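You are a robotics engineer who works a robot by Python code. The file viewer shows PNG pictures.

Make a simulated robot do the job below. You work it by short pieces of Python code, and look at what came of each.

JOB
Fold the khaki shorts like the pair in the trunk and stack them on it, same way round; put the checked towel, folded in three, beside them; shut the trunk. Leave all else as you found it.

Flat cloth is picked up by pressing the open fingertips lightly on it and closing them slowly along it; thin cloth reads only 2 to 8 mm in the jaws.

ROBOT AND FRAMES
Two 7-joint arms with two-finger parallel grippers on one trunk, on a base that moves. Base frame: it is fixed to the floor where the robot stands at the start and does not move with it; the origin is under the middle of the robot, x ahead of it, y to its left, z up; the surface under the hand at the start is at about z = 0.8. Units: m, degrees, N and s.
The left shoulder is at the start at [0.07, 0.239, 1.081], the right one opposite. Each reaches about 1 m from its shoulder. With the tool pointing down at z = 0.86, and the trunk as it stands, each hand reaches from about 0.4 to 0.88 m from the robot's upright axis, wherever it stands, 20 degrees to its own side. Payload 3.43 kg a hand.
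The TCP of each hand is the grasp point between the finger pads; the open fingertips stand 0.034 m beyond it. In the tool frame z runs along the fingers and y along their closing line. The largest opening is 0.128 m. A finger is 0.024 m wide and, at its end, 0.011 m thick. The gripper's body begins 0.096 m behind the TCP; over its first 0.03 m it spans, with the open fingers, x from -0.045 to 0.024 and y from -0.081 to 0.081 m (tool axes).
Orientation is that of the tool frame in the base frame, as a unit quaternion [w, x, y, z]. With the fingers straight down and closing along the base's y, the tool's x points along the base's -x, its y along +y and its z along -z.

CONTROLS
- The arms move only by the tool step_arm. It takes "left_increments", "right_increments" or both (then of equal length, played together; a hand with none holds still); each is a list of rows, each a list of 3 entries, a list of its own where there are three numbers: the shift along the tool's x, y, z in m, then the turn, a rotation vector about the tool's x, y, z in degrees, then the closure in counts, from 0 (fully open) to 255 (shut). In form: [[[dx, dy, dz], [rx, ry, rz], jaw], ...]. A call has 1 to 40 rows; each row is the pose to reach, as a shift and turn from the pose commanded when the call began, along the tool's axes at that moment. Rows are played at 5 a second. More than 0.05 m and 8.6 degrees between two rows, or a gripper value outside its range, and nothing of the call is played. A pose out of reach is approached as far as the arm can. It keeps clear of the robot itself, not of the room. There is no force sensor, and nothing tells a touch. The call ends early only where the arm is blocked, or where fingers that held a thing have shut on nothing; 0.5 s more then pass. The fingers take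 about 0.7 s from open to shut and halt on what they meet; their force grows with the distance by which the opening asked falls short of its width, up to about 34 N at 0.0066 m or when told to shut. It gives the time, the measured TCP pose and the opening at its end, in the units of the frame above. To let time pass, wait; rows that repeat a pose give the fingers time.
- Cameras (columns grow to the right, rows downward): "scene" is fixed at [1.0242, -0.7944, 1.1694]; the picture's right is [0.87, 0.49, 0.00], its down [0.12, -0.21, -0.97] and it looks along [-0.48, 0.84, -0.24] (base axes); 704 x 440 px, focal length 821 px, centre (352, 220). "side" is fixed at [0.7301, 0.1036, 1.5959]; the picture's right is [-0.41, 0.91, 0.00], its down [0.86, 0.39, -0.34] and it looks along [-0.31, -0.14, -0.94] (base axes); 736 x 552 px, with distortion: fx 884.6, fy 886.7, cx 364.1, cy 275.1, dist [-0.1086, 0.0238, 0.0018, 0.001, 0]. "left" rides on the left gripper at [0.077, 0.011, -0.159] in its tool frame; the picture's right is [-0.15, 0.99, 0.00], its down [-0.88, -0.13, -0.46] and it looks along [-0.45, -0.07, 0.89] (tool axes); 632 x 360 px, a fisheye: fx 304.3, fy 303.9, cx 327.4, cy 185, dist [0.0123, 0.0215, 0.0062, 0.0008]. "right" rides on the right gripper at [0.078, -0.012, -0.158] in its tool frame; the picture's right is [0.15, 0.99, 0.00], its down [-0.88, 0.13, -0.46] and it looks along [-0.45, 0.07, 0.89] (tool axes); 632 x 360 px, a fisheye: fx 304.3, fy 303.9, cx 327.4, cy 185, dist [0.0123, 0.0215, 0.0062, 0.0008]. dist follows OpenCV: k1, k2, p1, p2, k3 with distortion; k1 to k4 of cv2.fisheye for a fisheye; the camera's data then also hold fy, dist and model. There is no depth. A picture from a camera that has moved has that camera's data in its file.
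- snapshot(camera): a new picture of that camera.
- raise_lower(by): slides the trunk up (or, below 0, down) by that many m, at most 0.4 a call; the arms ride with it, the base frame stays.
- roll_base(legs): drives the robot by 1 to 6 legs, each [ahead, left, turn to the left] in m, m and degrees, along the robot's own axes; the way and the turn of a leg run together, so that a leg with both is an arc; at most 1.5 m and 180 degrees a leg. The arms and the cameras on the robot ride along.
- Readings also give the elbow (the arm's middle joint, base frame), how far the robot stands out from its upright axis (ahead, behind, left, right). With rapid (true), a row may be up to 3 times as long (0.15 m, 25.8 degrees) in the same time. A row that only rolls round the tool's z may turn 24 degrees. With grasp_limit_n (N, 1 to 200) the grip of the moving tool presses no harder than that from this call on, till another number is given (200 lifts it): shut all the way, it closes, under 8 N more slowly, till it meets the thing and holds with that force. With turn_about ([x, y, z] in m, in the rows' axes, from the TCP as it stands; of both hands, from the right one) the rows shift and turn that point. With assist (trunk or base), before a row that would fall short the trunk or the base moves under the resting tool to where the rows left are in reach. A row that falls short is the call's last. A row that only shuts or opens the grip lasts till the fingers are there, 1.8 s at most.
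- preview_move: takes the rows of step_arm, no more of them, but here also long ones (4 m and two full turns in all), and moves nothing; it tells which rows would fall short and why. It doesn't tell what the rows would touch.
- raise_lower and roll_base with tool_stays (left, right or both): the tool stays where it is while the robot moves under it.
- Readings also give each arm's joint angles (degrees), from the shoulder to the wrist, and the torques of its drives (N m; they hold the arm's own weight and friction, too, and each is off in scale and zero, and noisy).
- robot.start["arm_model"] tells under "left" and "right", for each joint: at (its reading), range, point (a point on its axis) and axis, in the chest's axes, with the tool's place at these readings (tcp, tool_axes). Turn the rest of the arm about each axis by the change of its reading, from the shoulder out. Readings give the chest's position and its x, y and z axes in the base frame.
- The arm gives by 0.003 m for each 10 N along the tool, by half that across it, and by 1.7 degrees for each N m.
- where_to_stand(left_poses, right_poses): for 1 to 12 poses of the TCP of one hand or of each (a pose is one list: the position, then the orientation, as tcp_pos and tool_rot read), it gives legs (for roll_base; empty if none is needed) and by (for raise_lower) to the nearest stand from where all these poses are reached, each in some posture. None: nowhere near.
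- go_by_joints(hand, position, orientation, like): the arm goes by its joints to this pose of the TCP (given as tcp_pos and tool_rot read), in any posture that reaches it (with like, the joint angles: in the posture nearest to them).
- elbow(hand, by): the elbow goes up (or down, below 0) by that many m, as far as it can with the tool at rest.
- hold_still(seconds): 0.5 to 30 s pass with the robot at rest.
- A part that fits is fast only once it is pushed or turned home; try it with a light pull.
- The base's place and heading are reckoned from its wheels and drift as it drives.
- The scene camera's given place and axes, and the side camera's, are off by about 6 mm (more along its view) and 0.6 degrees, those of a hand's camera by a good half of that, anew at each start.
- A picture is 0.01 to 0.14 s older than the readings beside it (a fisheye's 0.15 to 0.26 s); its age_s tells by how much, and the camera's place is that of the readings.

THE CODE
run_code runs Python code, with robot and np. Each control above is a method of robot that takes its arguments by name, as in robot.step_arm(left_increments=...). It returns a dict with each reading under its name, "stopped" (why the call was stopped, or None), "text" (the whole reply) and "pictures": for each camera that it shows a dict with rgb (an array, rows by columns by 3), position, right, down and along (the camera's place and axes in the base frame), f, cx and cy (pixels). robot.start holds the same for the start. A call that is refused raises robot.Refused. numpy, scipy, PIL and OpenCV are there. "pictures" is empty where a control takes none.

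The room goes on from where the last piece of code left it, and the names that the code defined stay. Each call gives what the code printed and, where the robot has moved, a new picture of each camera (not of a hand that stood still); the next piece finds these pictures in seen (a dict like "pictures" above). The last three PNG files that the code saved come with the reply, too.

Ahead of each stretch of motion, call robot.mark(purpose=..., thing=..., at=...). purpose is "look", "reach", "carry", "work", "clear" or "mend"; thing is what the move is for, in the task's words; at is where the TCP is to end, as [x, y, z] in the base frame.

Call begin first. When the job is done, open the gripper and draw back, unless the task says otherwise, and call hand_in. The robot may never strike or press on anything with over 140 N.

Request:
begin()

```text
The code runs in /workdir/runs/start0.
clock: 0.0
left_tcp_pos: [0.6575, 0.2965, 1.0299]
left_tool_rot: [0.0, -0.001, 1.0, -0.001]
left_width: 0.1279
left_joint angles: [114.8, 41.1, -101.7, 84.2, 107.9, -96.6, 42.3]
left_joint torques: [26.75, -4.57, 8.58, -2.62, 0.02, 0.01, -0.17]
left_elbow: [0.385, 0.497, 1.22]
right_tcp_pos: [0.4313, -0.0951, 1.0075]
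right_tool_rot: [-0.002, -0.002, 1.0, -0.001]
right_width: 0.1279
right_joint angles: [104.6, 30.3, -77.8, 125.1, 111.7, -98.3, 97.6]
right_joint torques: [21.51, -0.29, 7.05, -4.29, 0.16, 0.05, -0.31]
right_elbow: [0.442, -0.428, 1.185]
trunk travel left (down, up): [-0.561, 0.379]
robot x, y, heading: [-0.0017, 0.0046, -0.0]
stands out: [0.71, 0.3, 0.58, 0.5]
chest position: [0.0046, 0.0006, 1.0809]
chest axes: [[1.0, 0.0001, -0.0043], [-0.0001, 1.0, -0.0006], [0.0043, 0.0006, 1.0]]
at 0 s; pictures: scene, right, left, side
```

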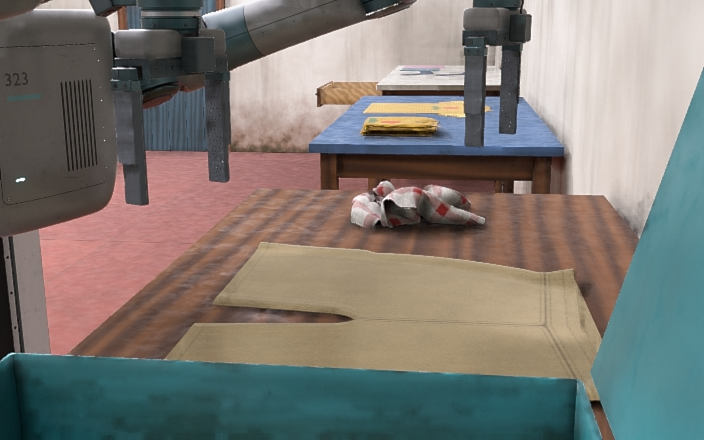

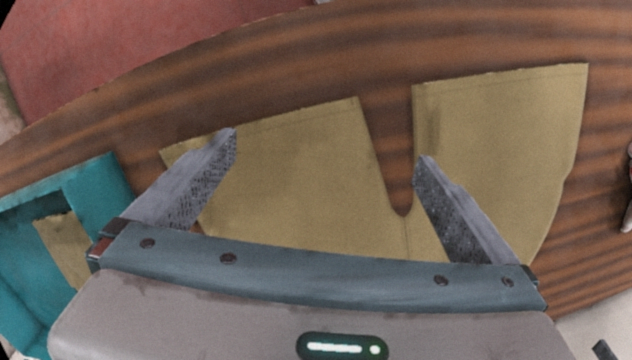

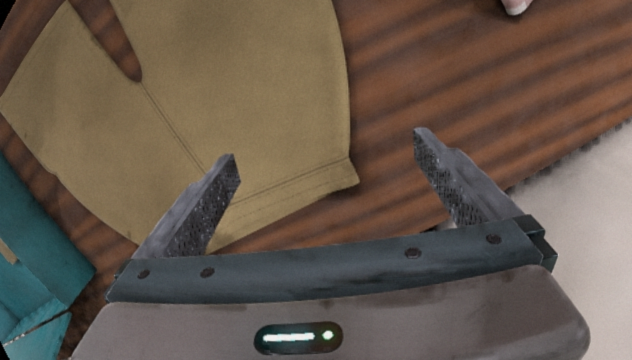

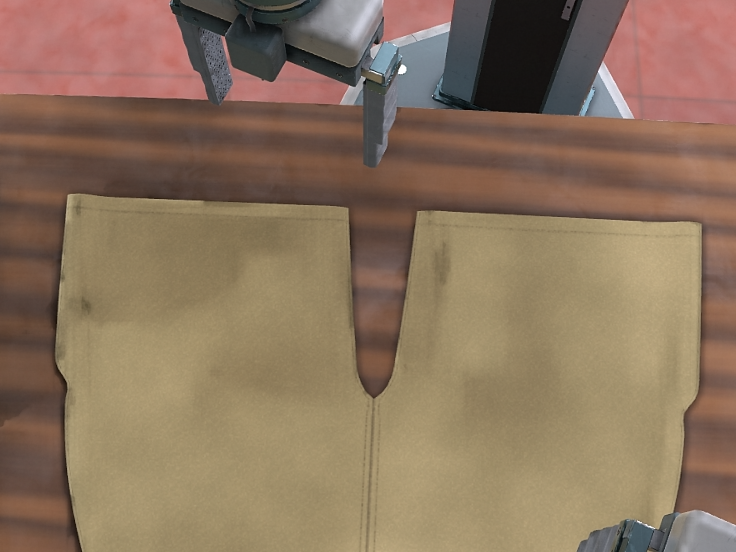

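```python
import numpy as np, cv2, json
from PIL import Image
from scipy.spatial.transform import Rotation as Rot
S=robot.start
print(S.keys())
for k,p in S['pictures'].items():
    print(k,{a:(b if a!='rgb' else b.shape) for a,b in p.items()})
print(S['arm_model'])
print(S['text'])
def save(p,name,scale=2,crop=None):
    im=p['rgb'] if isinstance(p,dict) else p
    if crop is not None:
        x0,y0,x1,y1=crop; im=im[y0:y1,x0:x1]
    im=cv2.resize(im,None,fx=scale,fy=scale,interpolation=cv2.INTER_CUBIC)
    Image.fromarray(im).save(name)
save(S['pictures']['scene'],'scene.png',2)
save(S['pictures']['right'],'right.png',2)
save(S['pictures']['left'],'left.png',2)
```

```text
dict_keys(['stopped', 'text', 'clock', 'left_tcp_pos', 'left_tool_rot', 'left_width', 'left_joint angles', 'left_joint torques', 'left_elbow', 'right_tcp_pos', 'right_tool_rot', 'right_width', 'right_joint angles', 'right_joint torques', 'right_elbow', 'trunk travel left (down, up)', 'robot x, y, heading', 'stands out', 'chest position', 'chest axes', 'pictures', 'arm_model'])
scene {'position': array([ 1.0242, -0.7944,  1.1694]), 'right': array([0.8716, 0.4902, 0.    ]), 'down': array([ 0.1201, -0.2135, -0.9695]), 'along': array([-0.4753,  0.845 , -0.2449]), 'f': 821.1, 'cx': 352.0, 'cy': 220.0, 'age_s': 0.095, 'rgb': (440, 704, 3)}
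right {'position': array([ 0.3549, -0.1063,  1.1665]), 'right': array([-0.1507,  0.9886, -0.0014]), 'down': array([0.8811, 0.135 , 0.4531]), 'along': array([ 0.4482,  0.0671, -0.8914]), 'f': 304.3, 'cx': 327.4, 'cy': 185.0, 'fy': 303.9, 'dist': array([0.0123, 0.0215, 0.0062, 0.0008]), 'model': 'fisheye', 'age_s': 0.25, 'rgb': (360, 632, 3)}
left {'position': array([0.5799, 0.3079, 1.1884]), 'right': array([ 0.1444,  0.9895, -0.0012]), 'down': array([ 0.8808, -0.128 ,  0.4559]), 'along': array([ 0.451 , -0.0669, -0.8901]), 'f': 304.3, 'cx': 327.4, 'cy': 185.0, 'fy': 303.9, 'dist': array([0.0123, 0.0215, 0.0062, 0.0008]), 'model': 'fisheye', 'age_s': 0.236, 'rgb': (360, 632, 3)}
side {'position': array([0.7301, 0.1036, 1.5959]), 'right': array([-0.4102,  0.912 ,  0.    ]), 'down': array([ 0.8581,  0.386 , -0.3386]), 'along': array([-0.3088, -0.1389, -0.9409]), 'f': 884.6, 'cx': 364.1, 'cy': 275.1, 'fy': 886.7, 'dist': array([-0.1086,  0.0238,  0.0018,  0.001 ,  0.    ]), 'model': 'radial', 'age_s': 0.104, 'rgb': (552, 736, 3)}
{'left': {'at': [114.85, 41.1, -101.75, 84.2, 107.86, -96.56, 42.3], 'range': [[-66.0, 170.0], [-23.0, 147.0], [-147.0, 147.0], [2.0, 144.0], [-164.0, 164.0], [-115.0, 115.0], [-172.0, 172.0]], 'point': [[0.0654, 0.1627, 0.0007], [0.0654, 0.2388, 0.0008], [0.1531, 0.3233, 0.0419], [0.3796, 0.4962, 0.1407], [0.4787, 0.4481, 0.1638], [0.6469, 0.2953, 0.1912], [0.6473, 0.2953, 0.1362]], 'axis': [[0.0, -1.0, -0.0006], [-0.4241, -0.0005, 0.9056], [-0.6825, -0.6571, -0.32], [0.294, 0.154, -0.9433], [-0.7347, 0.6677, -0.12], [-0.672, -0.7405, -0.0052], [-0.0078, 0.0001, 1.0]], 'slides': [False, False, False, False, False, False, False], 'tcp': [0.6487, 0.2953, -0.0448], 'tool_axes': [[-1.0, -0.0013, -0.0078], [-0.0013, 1.0, -0.0001], [0.0078, -0.0001, -1.0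]]}, 'right': {'at': [104.62, 30.27, -77.82, 125.14, 111.74, -98.32, 97.6], 'range': [[-66.0, 170.0], [-23.0, 147.0], [-147.0, 147.0], [2.0, 144.0], [-164.0, 164.0], [-115.0, 115.0], [-172.0, 172.0]], 'point': [[0.0654, -0.1639, 0.0005], [0.0654, -0.2401, 0.0005], [0.1727, -0.3049, 0.0289], [0.4368, -0.4285, 0.1061], [0.4524, -0.3205, 0.1336], [0.4215, -0.0961, 0.1664], [0.4218, -0.0962, 0.1114]], 'axis': [[0.0, -1.0, -0.0006], [0.2565, 0.0006, -0.9665], [0.8347, -0.5043, 0.2212], [-0.3535, -0.1827, 0.9174], [-0.1351, 0.9804, 0.1432], [0.9907, 0.1358, 0.0051], [0.0053, -0.0007, -1.0]], 'slides': [False, False, False, False, False, False, False], 'tcp': [0.4227, -0.0963, -0.0696], 'tool_axes': [[-1.0, -0.0036, -0.0053], [-0.0036, 1.0, -0.0007], [0.0053, -0.0007, -1.0]]}}
clock: 0.0
left_tcp_pos: [0.6575, 0.2965, 1.0299]
left_tool_rot: [0.0, -0.001, 1.0, -0.001]
left_width: 0.1279
left_joint angles: [114.8, 41.1, -101.7, 84.2, 107.9, -96.6, 42.3]
left_joint torques: [26.75, -4.57, 8.58, -2.62, 0.02, 0.01, -0.17]
left_elbow: [0.385, 0.497, 1.22]
right_tcp_pos: [0.4313, -0.0951, 1.0075]
right_tool_rot: [-0.002, -0.002, 1.0, -0.001]
right_width: 0.1279
right_joint angles: [104.6, 30.3, -77.8, 125.1, 111.7, -98.3, 97.6]
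right_joint torques: [21.51, -0.29, 7.05, -4.29, 0.16, 0.05, -0.31]
right_elbow: [0.442, -0.428, 1.185]
trunk travel left (down, up): [-0.561, 0.379]
robot x, y, heading: [-0.0017, 0.0046, -0.0]
stands out: [0.71, 0.3, 0.58, 0.5]
chest position: [0.0046, 0.0006, 1.0809]
chest axes: [[1.0, 0.0001, -0.0043], [-0.0001, 1.0, -0.0006], [0.0043, 0.0006, 1.0]]
at 0 s; pictures: scene.png, right.png, left.png
```

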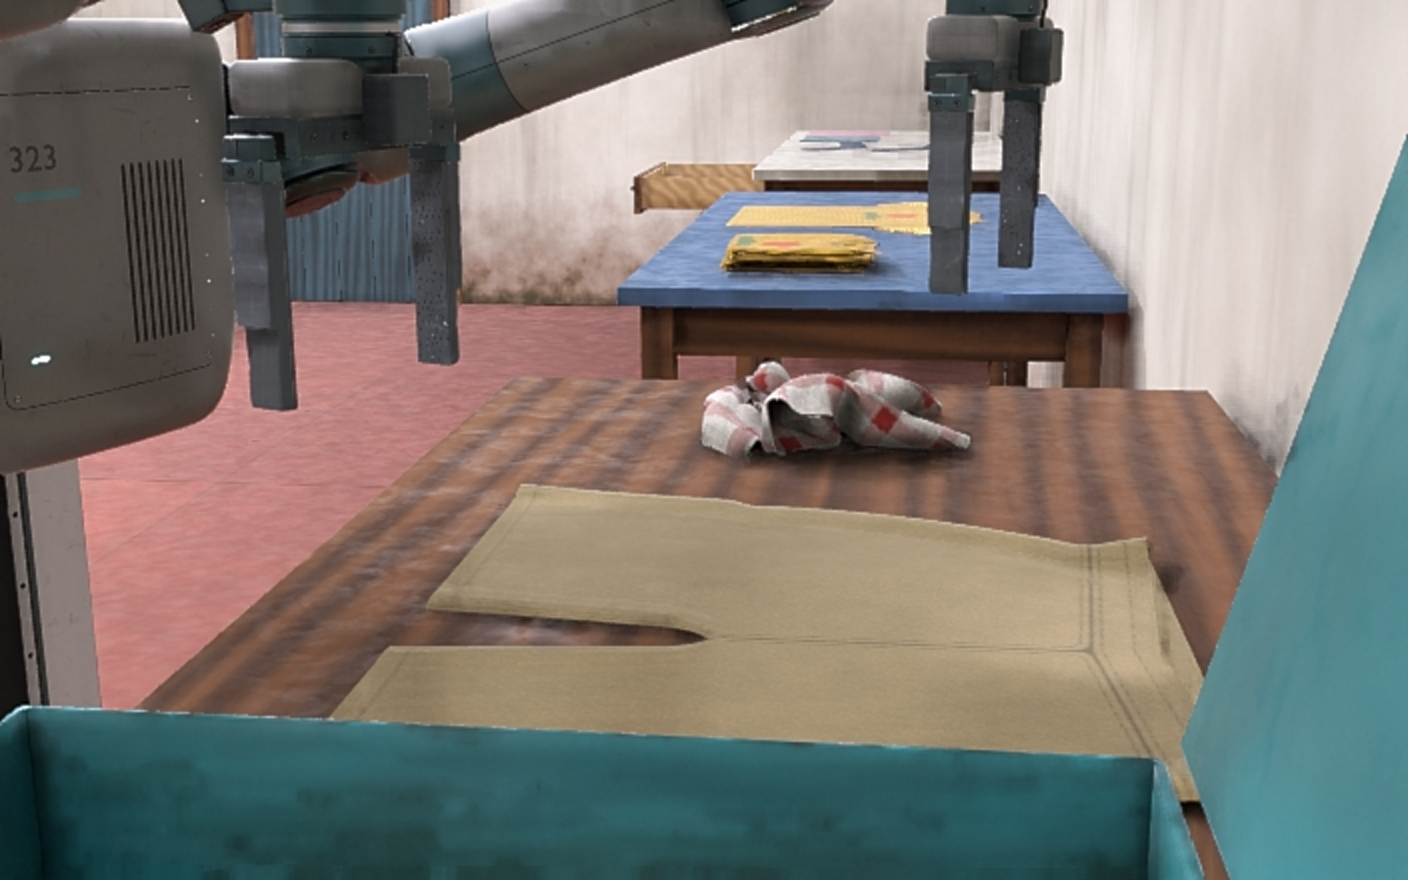

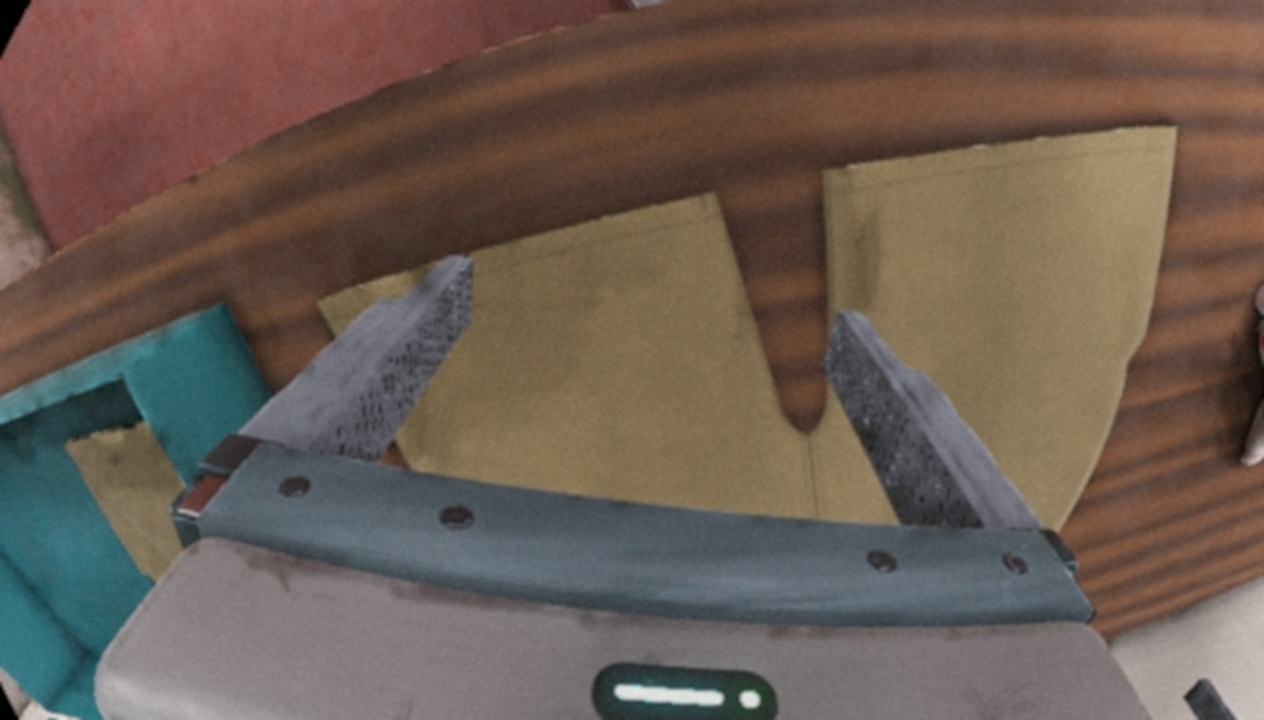

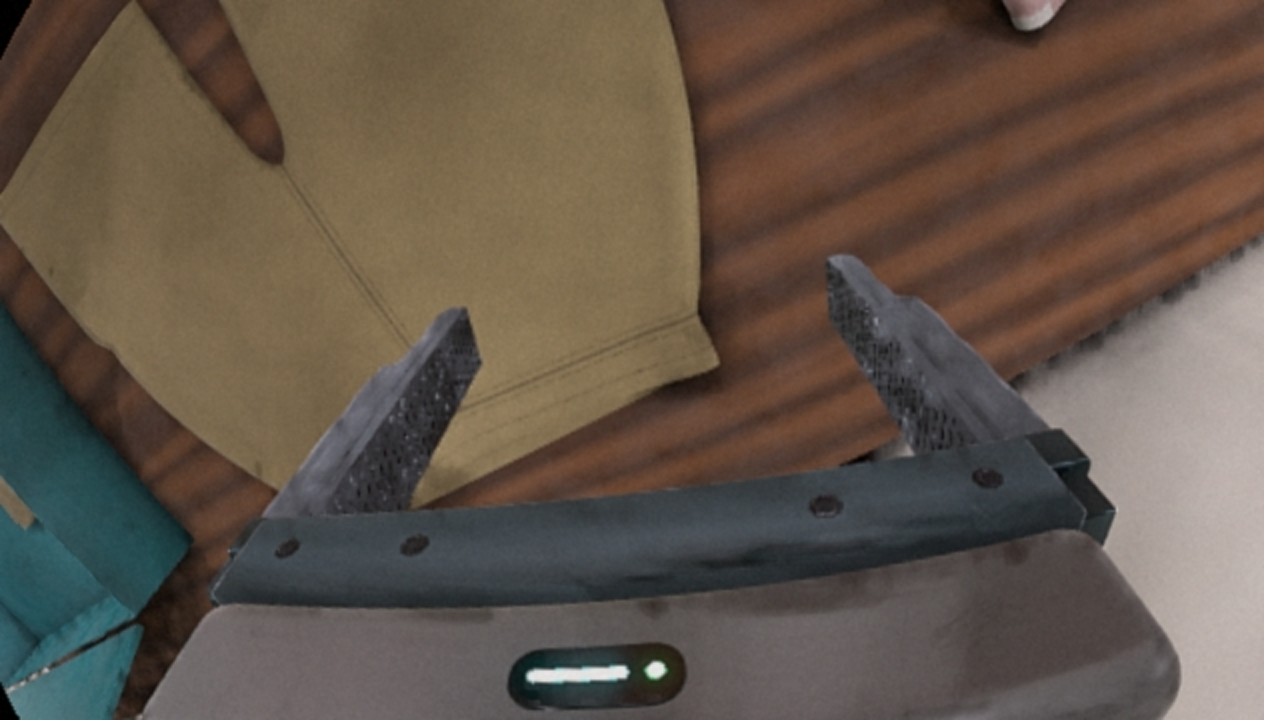

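```python
def proj(p,P):
    P=np.atleast_2d(np.array(P,float))
    d=P-p['position']
    c=np.stack([d@p['right'],d@p['down'],d@p['along']],-1)
    fx=p['f']; fy=p.get('fy',fx); m=p.get('model',None)
    if m=='fisheye':
        r=np.hypot(c[:,0],c[:,1]); th=np.arctan2(r,c[:,2]); k=p['dist']
        thd=th*(1+k[0]*th**2+k[1]*th**4+k[2]*th**6+k[3]*th**8)
        s=thd/np.maximum(r,1e-9)
        uv=np.stack([fx*c[:,0]*s+p['cx'],fy*c[:,1]*s+p['cy']],-1)
        uv[th>1.5]=-1e4
        return uv
    z=np.where(c[:,2]>1e-3,c[:,2],np.nan)
    x=c[:,0]/z; y=c[:,1]/z
    if m=='radial':
        k1,k2,p1,p2,k3=p['dist']; r2=x*x+y*y
        g=1+k1*r2+k2*r2**2+k3*r2**3
        x,y=x*g+2*p1*x*y+p2*(r2+2*x*x), y*g+p1*(r2+2*y*y)+2*p2*x*y
        x=np.where(r2>1,np.nan,x)
    return np.nan_to_num(np.stack([fx*x+p['cx'],fy*y+p['cy']],-1),nan=-1e4)
def ray(p,uv):
    uv=np.array(uv,float).reshape(-1,1,2)
    fx=p['f']; fy=p.get('fy',fx); m=p.get('model',None)
    K=np.array([[fx,0,p['cx']],[0,fy,p['cy']],[0,0,1]])
    if m=='fisheye':
        xd=(uv[:,0,0]-p['cx'])/fx; yd=(uv[:,0,1]-p['cy'])/fy
        thd=np.hypot(xd,yd); th=thd.copy(); k=p['dist']
        for i in range(30):
            f=th*(1+k[0]*th**2+k[1]*th**4+k[2]*th**6+k[3]*th**8)-thd
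            df=1+3*k[0]*th**2+5*k[1]*th**4+7*k[2]*th**6+9*k[3]*th**8
            th-=f/df
        s=np.sin(th)/np.maximum(thd,1e-9)
        c=np.stack([xd*s,yd*s,np.cos(th)],-1)
    else:
        D=np.array(p['dist']) if m=='radial' else np.zeros(5)
        n=cv2.undistortPoints(uv,K,D).reshape(-1,2)
        c=np.c_[n,np.ones(len(n))]
    d=c[:,:1]*p['right']+c[:,1:2]*p['down']+c[:,2:]*p['along']
    return d/np.linalg.norm(d,axis=1,keepdims=True)
def onz(p,uv,z=0.8):
    d=ray(p,uv); t=(z-p['position'][2])/d[:,2]
    r=p['position']+d*t[:,None]
    return r[0] if np.ndim(uv)==1 else r
def tri(*obs):
    A=np.zeros((3,3)); b=np.zeros(3); L=[]
    for p,uv in obs:
        d=ray(p,uv)[0]; M=np.eye(3)-np.outer(d,d); A+=M; b+=M@p['position']; L.append((M,p['position']))
    X=np.linalg.solve(A,b)
    return X.round(4),[round(float(np.linalg.norm(M@(X-o))),4) for M,o in L]
def topview(p,z=0.8,xr=(0.1,1.3),yr=(-0.9,0.9),res=0.0015,grid=0.1):
    # up = +x, left = +y
    xs=np.arange(xr[1],xr[0],-res); ys=np.arange(yr[1],yr[0],-res)
    X,Y=np.meshgrid(xs,ys,indexing='ij')
    uv=proj(p,np.c_[X.ravel(),Y.ravel(),np.full(X.size,z)]).astype(np.float32)
    im=cv2.remap(p['rgb'],uv[:,0].reshape(X.shape),uv[:,1].reshape(X.shape),cv2.INTER_CUBIC)
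    if grid:
        for x in np.arange(np.ceil(xr[0]/grid)*grid,xr[1],grid):
            r=int(round((xr[1]-x)/res)); o=im.copy(); cv2.line(o,(0,r),(im.shape[1],r),(255,255,255),1); im=cv2.addWeighted(o,0.3,im,0.7,0); cv2.putText(im,'%.2f'%x,(2,r-2),0,0.4,(255,255,0),1)
        for y in np.arange(np.ceil(yr[0]/grid)*grid,yr[1],grid):
            c=int(round((yr[1]-y)/res)); o=im.copy(); cv2.line(o,(c,0),(c,im.shape[0]),(255,255,255),1); im=cv2.addWeighted(o,0.3,im,0.7,0); cv2.putText(im,'%.2f'%y,(c+2,12),0,0.4,(255,255,0),1)
    return im
P0=S['pictures']
Image.fromarray(topview(P0['scene'])).save('t_scene.png')
Image.fromarray(topview(P0['right'])).save('t_right.png')
Image.fromarray(topview(P0['left'])).save('t_left.png')
print('crotch',tri((P0['side'],(374,398)),(P0['scene'],(354,319)),(P0['right'],(403,216)),(P0['left'],(139,82))))
print('left outer hem',tri((P0['side'],(702,222)),(P0['scene'],(260,242)),(P0['right'],(588,63))))
print('left inner hem',tri((P0['side'],(417,211)),(P0['scene'],(213,303)),(P0['right'],(412,85))))
print('right inner hem',tri((P0['side'],(349,207)),(P0['scene'],(194,323)),(P0['right'],(358,96))))
print('right outer hem',tri((P0['side'],(68,194)),(P0['right'],(159,151))))
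print('left waist',tri((P0['scene'],(573,269)),(P0['left'],(359,182))))
```

```text
crotch (array([0.5707, 0.0386, 0.8022]), [0.0057, 0.0108, 0.0015, 0.0059])
left outer hem (array([0.2777, 0.26  , 0.8063]), [0.0096, 0.0158, 0.0079])
left inner hem (array([3.829e-01, 6.000e-04, 8.027e-01]), [0.0072, 0.0112, 0.0052])
right inner hem (array([ 0.4068, -0.0628,  0.802 ]), [0.0073, 0.013, 0.0073])
right outer hem (array([ 0.5155, -0.3139,  0.8136]), [0.0006, 0.0006])
left waist (array([0.76  , 0.3209, 0.8227]), [0.0065, 0.0065])
at 0 s; pictures: t_scene.png, t_right.png, t_left.png
```

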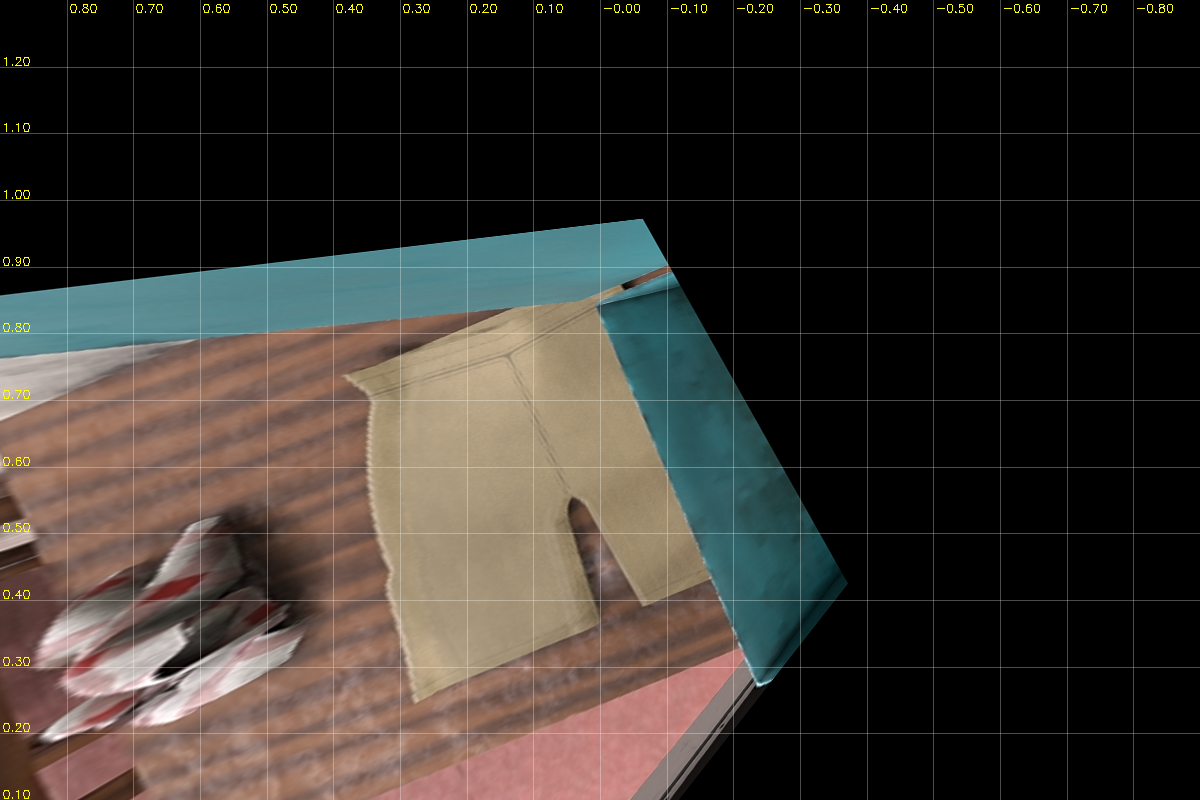

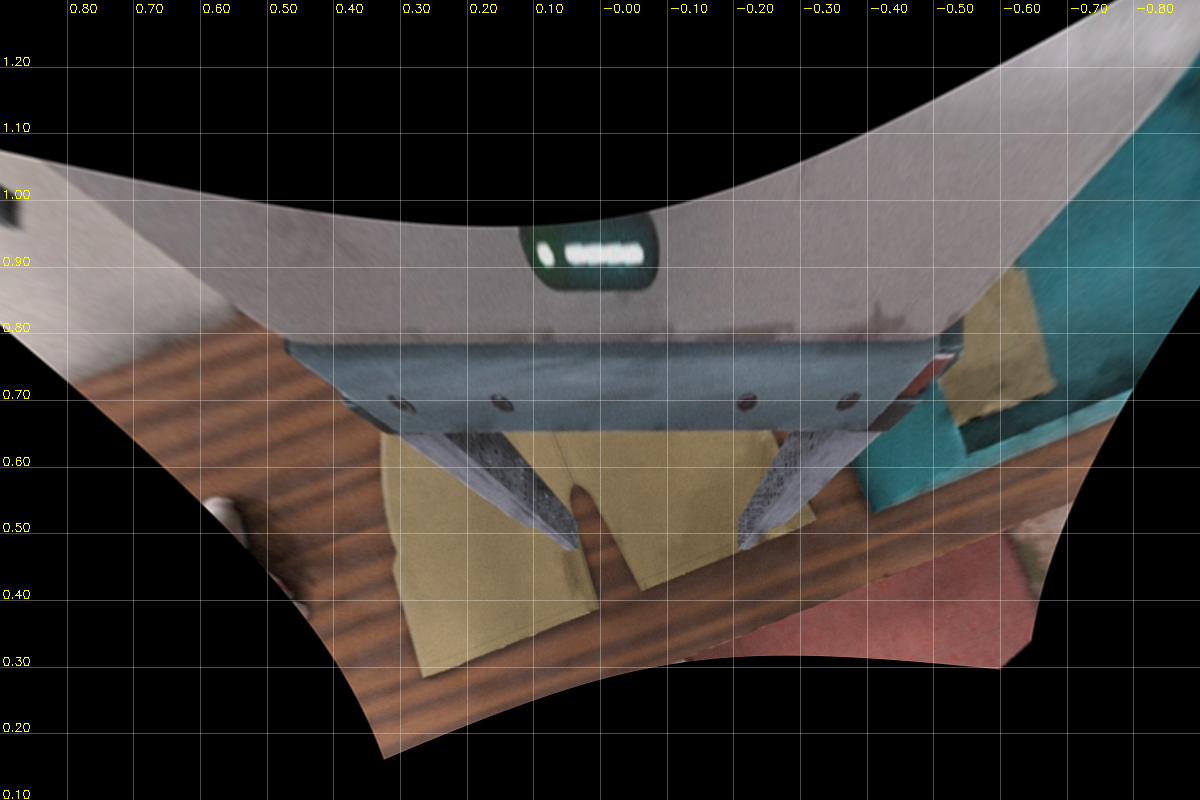

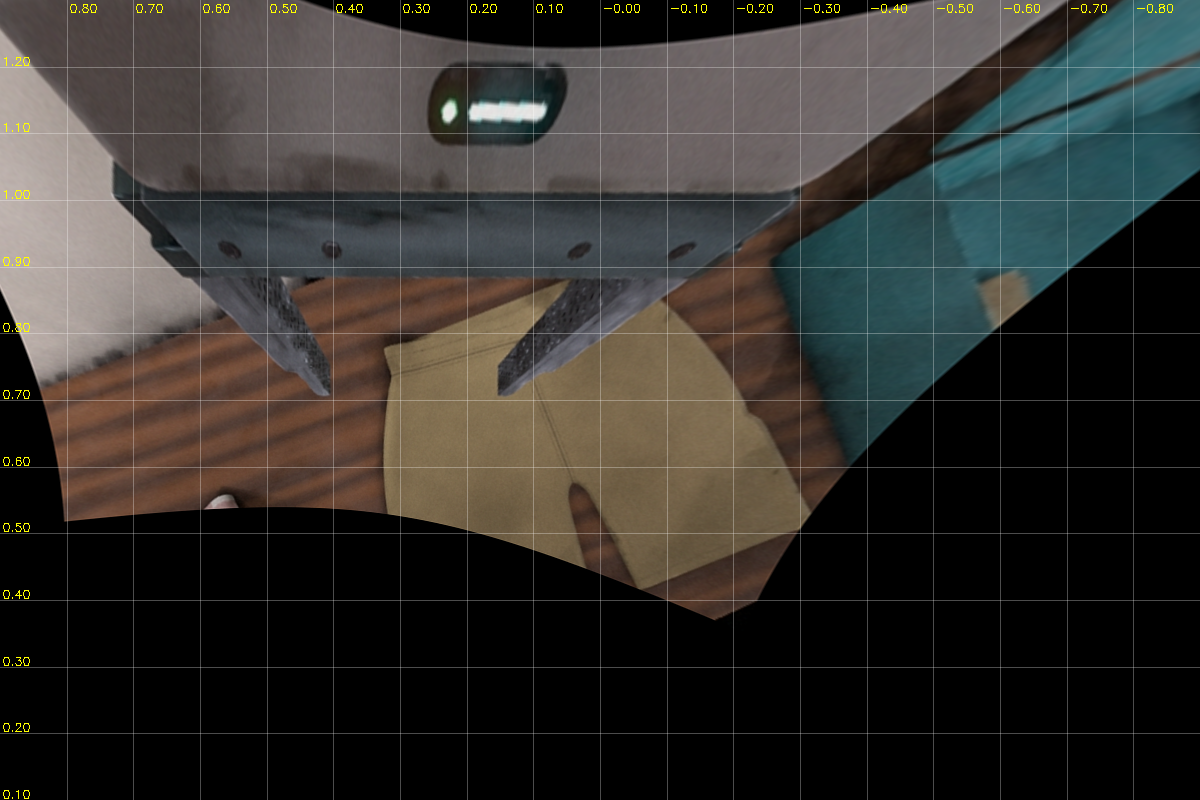

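```python
np.set_printoptions(precision=4,suppress=True,linewidth=160)
a=onz(P0['side'],(0,94));b=onz(P0['side'],(736,124));print('front edge',a,b,np.degrees(np.arctan2(b[0]-a[0],b[1]-a[1])))
a=onz(P0['right'],(0,146));b=onz(P0['right'],(315,5));print('front edge',a,b,np.degrees(np.arctan2(b[0]-a[0],b[1]-a[1])))
for n,uv in dict(farleftfront=(255,188.5),farleftback=(603,195.5),front=(70,354),back=(638,237)).items(): print(n,onz(P0['scene'],uv))
print('back edge L',onz(P0['left'],(510,190)),onz(P0['left'],(630,120)))
# trunk
print('front-left top',tri((P0['scene'],(11,353)),(P0['right'],(62,174))))
print('back-left top',tri((P0['scene'],(580,379)),(P0['left'],(66,306))))
print('front-left bottom',onz(P0['right'],(112,152)))
print('back-left bottom',onz(P0['left'],(96,270)))
save(P0['right'],'r.png',5,(0,130,170,360))
save(P0['left'],'l.png',5,(0,130,170,360))
```

```text
front edge [ 0.4413 -0.4499  0.8   ] [0.157  0.2711 0.8   ] -21.5197038601558
front edge [ 0.5512 -0.7104  0.8   ] [ 0.3141 -0.1273  0.8   ] -22.123092116921335
farleftfront [-0.0124  0.62    0.8   ]
farleftback [0.6608 0.9181 0.8   ]
front [ 0.3323 -0.2063  0.8   ]
back [0.7883 0.6155 0.8   ]
back edge L [0.8287 0.5726 0.8   ] [0.7245 0.8393 0.8   ]
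front-left top (array([ 0.5127, -0.4086,  0.9143]), [0.0054, 0.0054])
back-left top (array([ 0.9029, -0.2487,  0.9185]), [0.0007, 0.0007])
front-left bottom [ 0.5331 -0.4098  0.8   ]
back-left bottom [ 0.9122 -0.2576  0.8   ]
at 0 s; pictures: r.png, l.png
```

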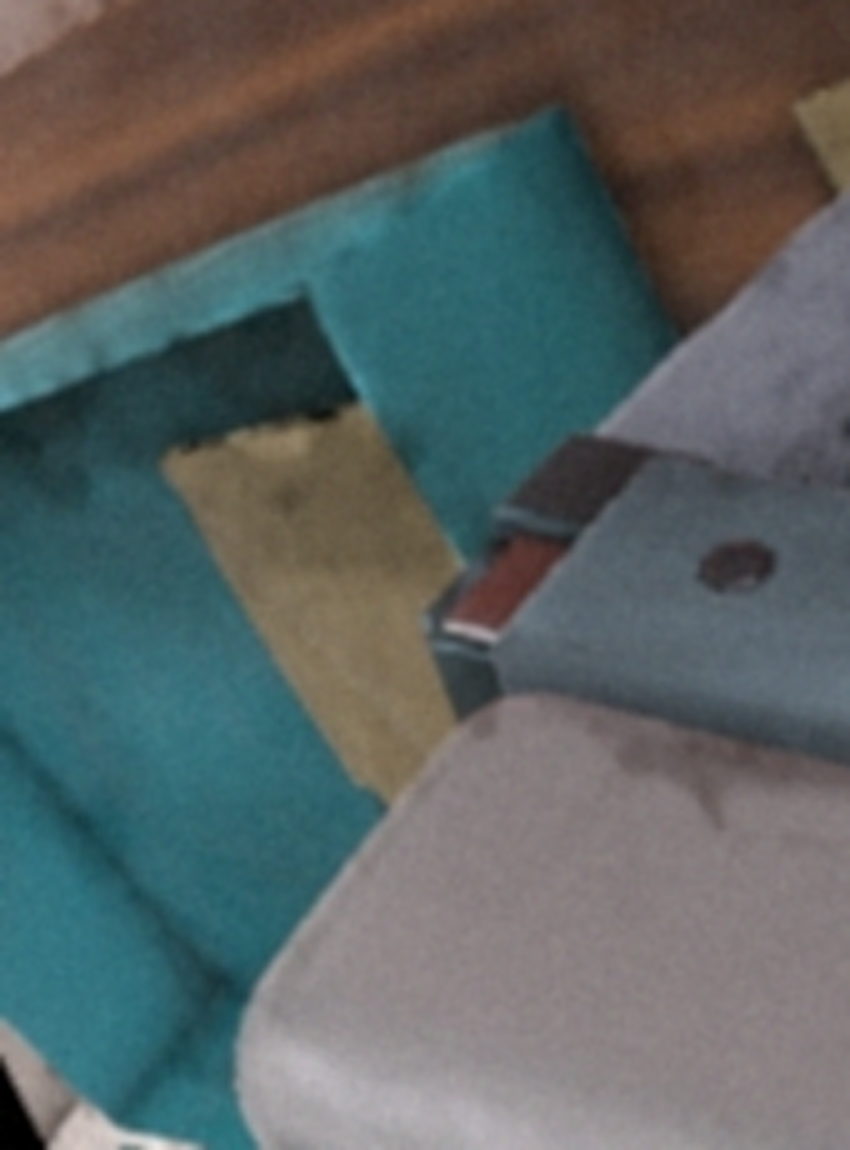

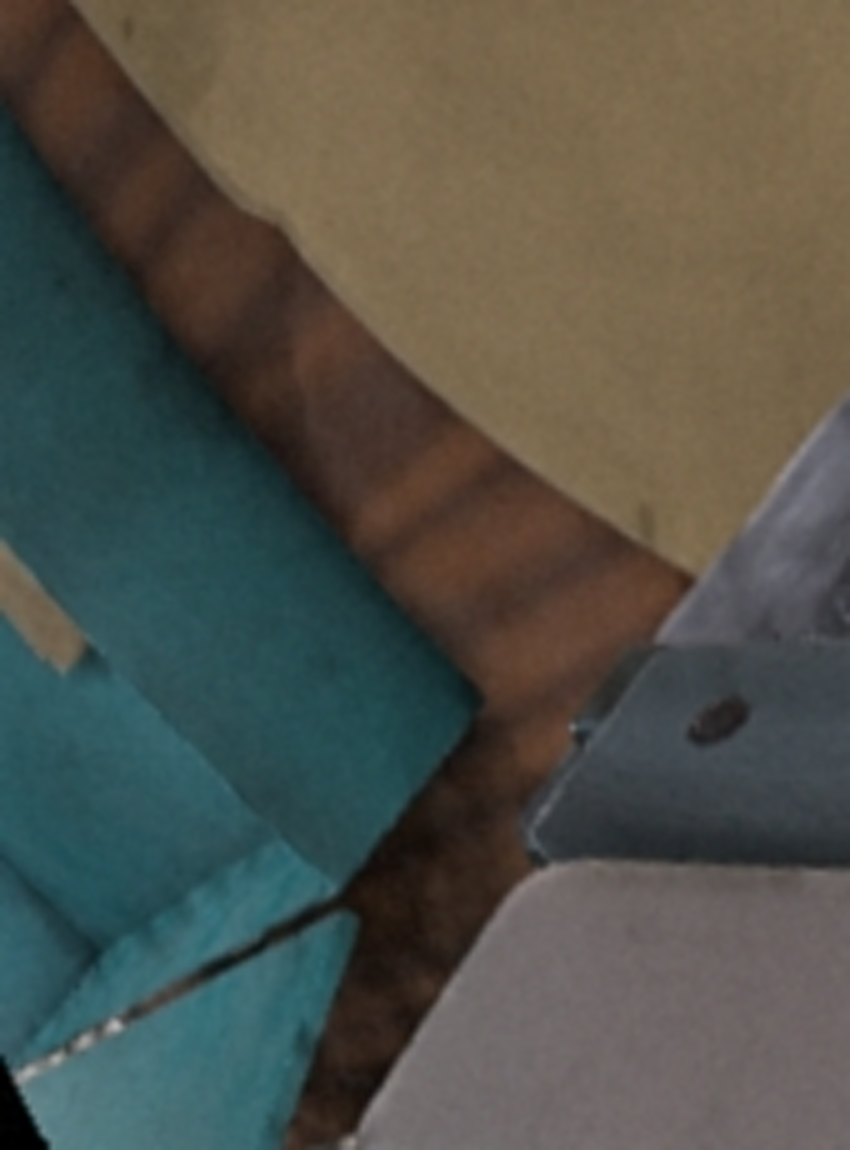

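```python
TH=np.radians(21.7)
RT=Rot.from_euler('z',TH).as_matrix()
def T2B(p): return np.array(p,float)@RT.T
def B2T(p): return np.array(p,float)@RT
DOWN=np.diag([-1.,1,-1])
def q2R(q): return Rot.from_quat([q[1],q[2],q[3],q[0]]).as_matrix()
def R2q(R):
    q=Rot.from_matrix(R).as_quat(); return [float(q[3]),float(q[0]),float(q[1]),float(q[2])]
def ori(yaw=0,lean_u=0,lean_v=0):
    # table frame; yaw about up; fingers lean toward +u / +v by the given degrees
    L=Rot.from_rotvec(np.radians([lean_v,-lean_u,0])).as_matrix()
    return L@Rot.from_euler('z',yaw,degrees=True).as_matrix()@DOWN
CMD={}; JAW={'left':0,'right':0}; LAST=S
def sync(r,hands=('left','right')):
    global LAST
    LAST=r
    for h in hands:
        CMD[h]=(B2T(r[h+'_tcp_pos']),RT.T@q2R(r[h+'_tool_rot']))
sync(S)
def rep(r):
    global LAST
    LAST=r
    print('t',r['clock'],'stopped',r['stopped'],'base',r['robot x, y, heading'],'chest z',r['chest position'][2])
    for h in ('left','right'):
        p=B2T(r[h+'_tcp_pos']);R=RT.T@q2R(r[h+'_tool_rot'])
        e=np.degrees(Rot.from_matrix(R@CMD[h][1].T).magnitude())
        print(' ',h,'uvz',p,'err',(p-CMD[h][0]),'%.1f deg'%e,'w',r[h+'_width'],'q',r[h+'_joint angles'],'elb',B2T(r[h+'_elbow']).round(2))
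from scipy.interpolate import PchipInterpolator
from scipy.spatial.transform import Slerp
def track(h,wps):
    # wps: list of (n_rows, pos, R, jaw); None keeps; smooth through the waypoints
    ts=[0];ps=[CMD[h][0]];Rs=[CMD[h][1]];js=[JAW[h]]
    for n,p,R,j in wps:
        ts.append(ts[-1]+n); ps.append(ps[-1] if p is None else np.array(p,float)); Rs.append(Rs[-1] if R is None else R); js.append(js[-1] if j is None else j)
    t=np.arange(1,ts[-1]+1)
    if len(ts)==2:
        s=t/ts[-1]; s=0.5*s+0.5*(3*s*s-2*s**3); tt=s*ts[-1]
        P=ps[0]+s[:,None]*(ps[1]-ps[0])
    else:
        tt=t; P=PchipInterpolator(ts,np.array(ps))(t)
    RR=Slerp(ts,Rot.from_matrix(np.array(Rs)))(np.clip(tt,0,ts[-1])).as_matrix()
    J=np.interp(t,ts,js)
    return [(P[i],RR[i],J[i]) for i in range(len(t))]
def rows_of(h,tr):
    p0,R0=CMD[h]
    return [[[float(x) for x in R0.T@(p-p0)],[float(x) for x in Rot.from_matrix(R0.T@R).as_rotvec(degrees=True)],int(round(j))] for p,R,j in tr]
def chk(h,tr):
    P=np.array([CMD[h][0]]+[a[0] for a in tr]); R=Rot.from_matrix(np.array([CMD[h][1]]+[a[1] for a in tr]))
    return np.linalg.norm(np.diff(P,axis=0),axis=1).max().round(4),np.degrees((R[1:]*R[:-1].inv()).magnitude()).max().round(1)
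def play(L=None,R=None,preview=False,**kw):
    trs={h:t for h,t in (('left',L),('right',R)) if t is not None}
    n=max(len(t) for t in trs.values())
    for h in trs: trs[h]=list(trs[h])+[trs[h][-1]]*(n-len(trs[h]))
    if preview:
        print({h:chk(h,t) for h,t in trs.items()},n)
        k=int(np.ceil(n/40)); idx=list(range(n-1,-1,-k))[::-1]
        r=robot.preview_move(**{h+'_increments':rows_of(h,[t[i] for i in idx]) for h,t in trs.items()}); print(r['text']); return r
    for i in range(0,n,40):
        r=robot.step_arm(**{h+'_increments':rows_of(h,t[i:i+40]) for h,t in trs.items()},**kw)
        for h,t in trs.items():
            e=t[i:i+40][-1]; CMD[h]=(np.array(e[0]),e[1]); JAW[h]=e[2]
        if r['stopped']:
            print(r['text']); rep(r); sync(r,trs.keys()); return r
    rep(r); return r
def go(L=None,R=None,**kw):
    return play(track('left',L) if L else None,track('right',R) if R else None,**kw)
def mark(purpose,thing,p): robot.mark(purpose=purpose,thing=thing,at=[float(x) for x in T2B(p)])
def camT(p):
    q=dict(p)
    for k in ('position','right','down','along'): q[k]=B2T(p[k])
    return q
rep(S)
go(R=[(13,(0.44,-0.72,1.13),ori(0),0)],preview=True)
```

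```text
t 0.0 stopped None base [-0.0017, 0.0046, -0.0] chest z 1.0809
  left uvz [0.7205 0.0324 1.0299] err [0. 0. 0.] 0.0 deg w 0.1279 q [114.8, 41.1, -101.7, 84.2, 107.9, -96.6, 42.3] elb [0.54 0.32 1.22]
  right uvz [ 0.3656 -0.2478  1.0075] err [0. 0. 0.] 0.0 deg w 0.1279 q [104.6, 30.3, -77.8, 125.1, 111.7, -98.3, 97.6] elb [ 0.25 -0.56  1.18]
{'right': (np.float64(0.0474), np.float64(2.1))} 13
every row is in reach
at 0 s; pictures: scene, side
```

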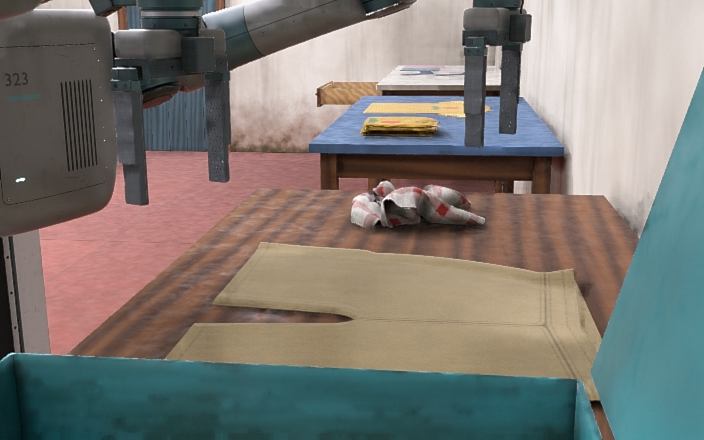

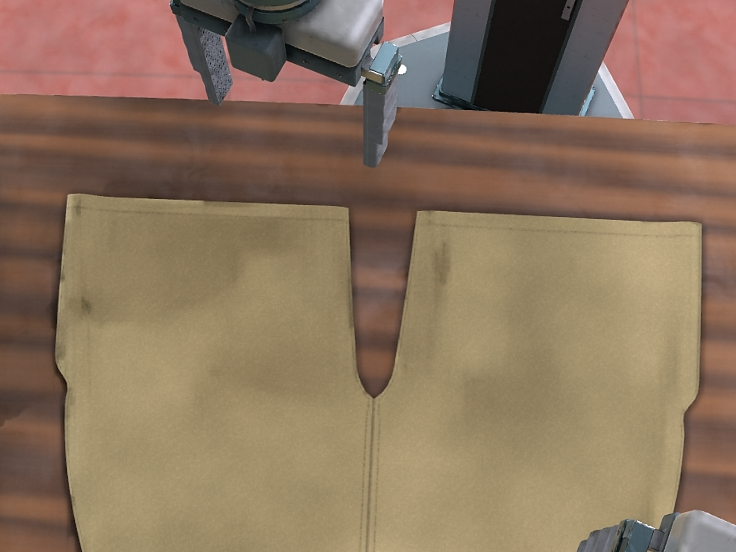

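```python
mark('look','the pair in the trunk',(0.46,-0.75,1.12))
r=go(R=[(14,(0.46,-0.75,1.12),ori(0),0)])
pR1=camT(robot.snapshot(camera='right')['pictures']['right'])
save(pR1,'r.png',2)
Image.fromarray(topview(pR1,0.82,(0.25,0.9),(-1.25,-0.4),0.0008,0.05)).save('t.png')
```

```text
t 4.2 stopped None base [-0.0017, 0.0046, -0.0] chest z 1.0808
  left uvz [0.7202 0.0315 1.0302] err [-0.0003 -0.0008  0.0003] 0.2 deg w 0.1279 q [114.9, 41.1, -101.7, 84.2, 107.9, -96.6, 42.3] elb [0.54 0.32 1.22]
  right uvz [ 0.4584 -0.7504  1.1208] err [-0.0016 -0.0004  0.0008] 0.1 deg w 0.1279 q [117.9, 39.3, -102.6, 38.4, 99.1, -109.9, -23.1] elb [ 0.18 -0.59  1.24]
at 4 s; pictures: scene, right, side, r.png, t.png
```

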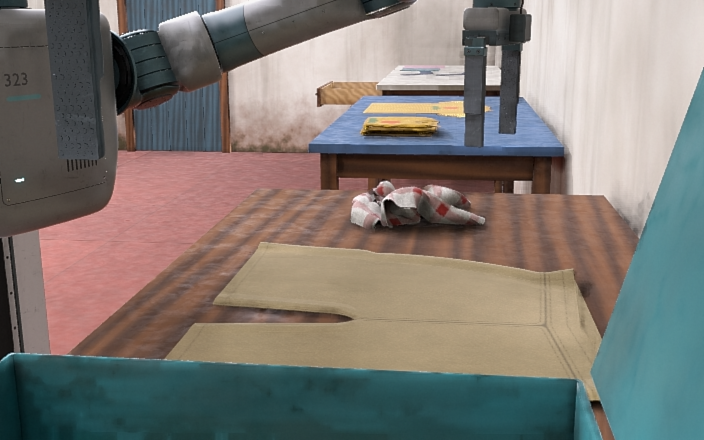

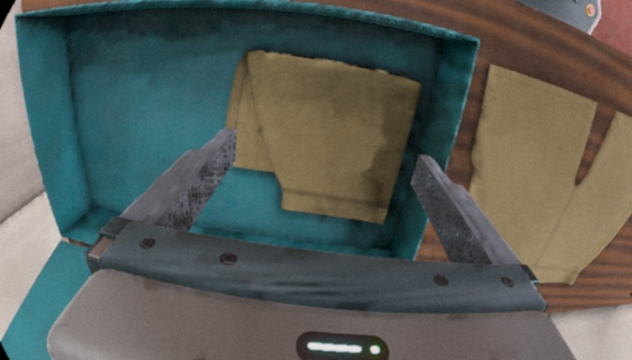

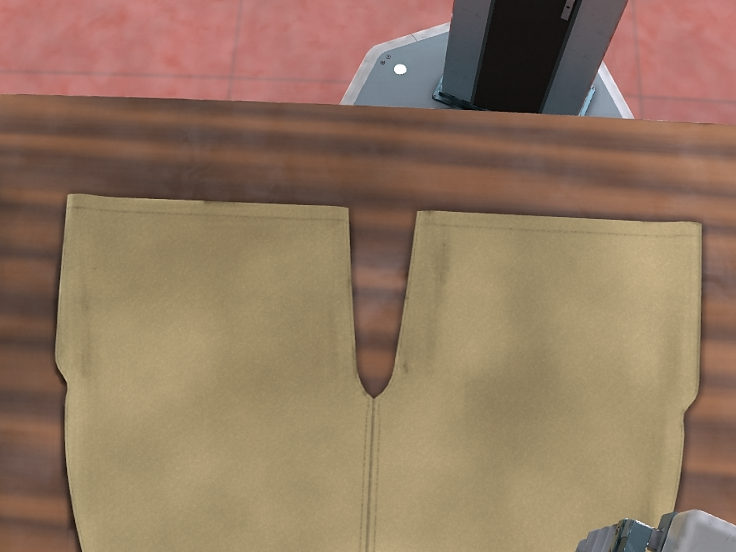

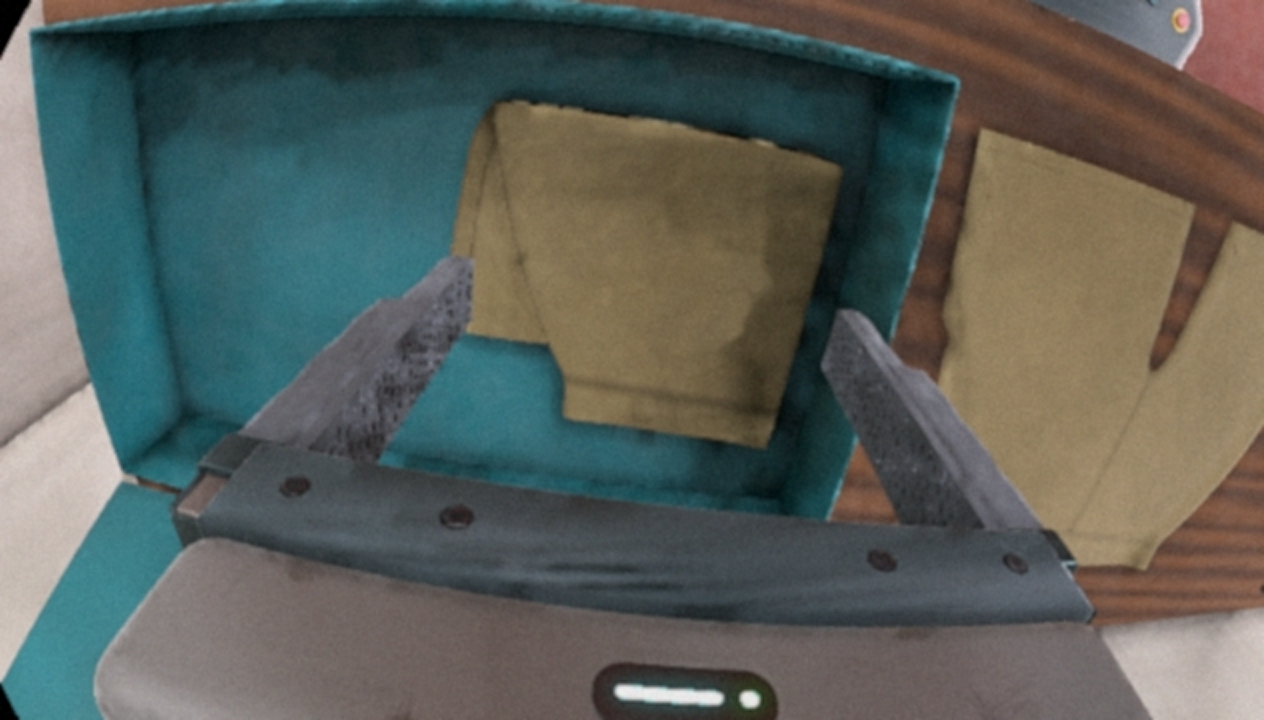

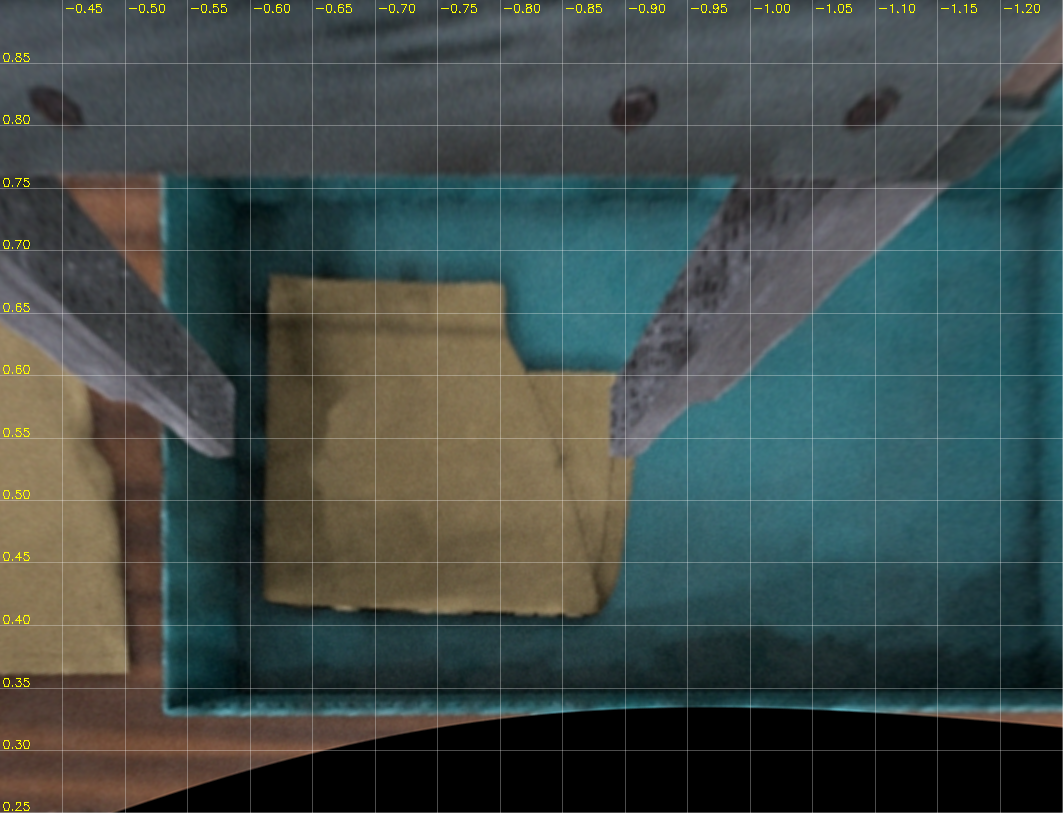

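```python
def snap(cam,n=6):
    ps=[robot.snapshot(camera=cam)['pictures'][cam] for i in range(n)]
    p=camT(ps[-1]); p['rgb']=np.mean([q['rgb'].astype(float) for q in ps],0).round().astype(np.uint8); return p
def enh(im,lo=1,hi=99):
    a,b=np.percentile(im,[lo,hi]); return np.clip((im.astype(float)-a)/(b-a)*255,0,255).astype(np.uint8)
pR1=snap('right',12)
t=topview(pR1,0.82,(0.36,0.73),(-0.96,-0.56),0.0004,0)
g=cv2.cvtColor(t,cv2.COLOR_RGB2GRAY).astype(float)
hp=np.clip(128+8*(cv2.GaussianBlur(g,(0,0),2)-cv2.GaussianBlur(g,(0,0),20)),0,255).astype(np.uint8)
Image.fromarray(enh(t)).save('t.png'); Image.fromarray(hp).save('hp.png')
pS0=snap('side'); pC0=snap('scene'); pL0=snap('left')
a=topview(pS0,0.803,(0.2,1.0),(-0.6,0.3),0.001,0.05); b=topview(pL0,0.803,(0.2,1.0),(-0.6,0.3),0.001,0.05)
Image.fromarray(np.hstack([a,b])).save('s.png')
```

```text
at 4 s; pictures: t.png, hp.png, s.png
```

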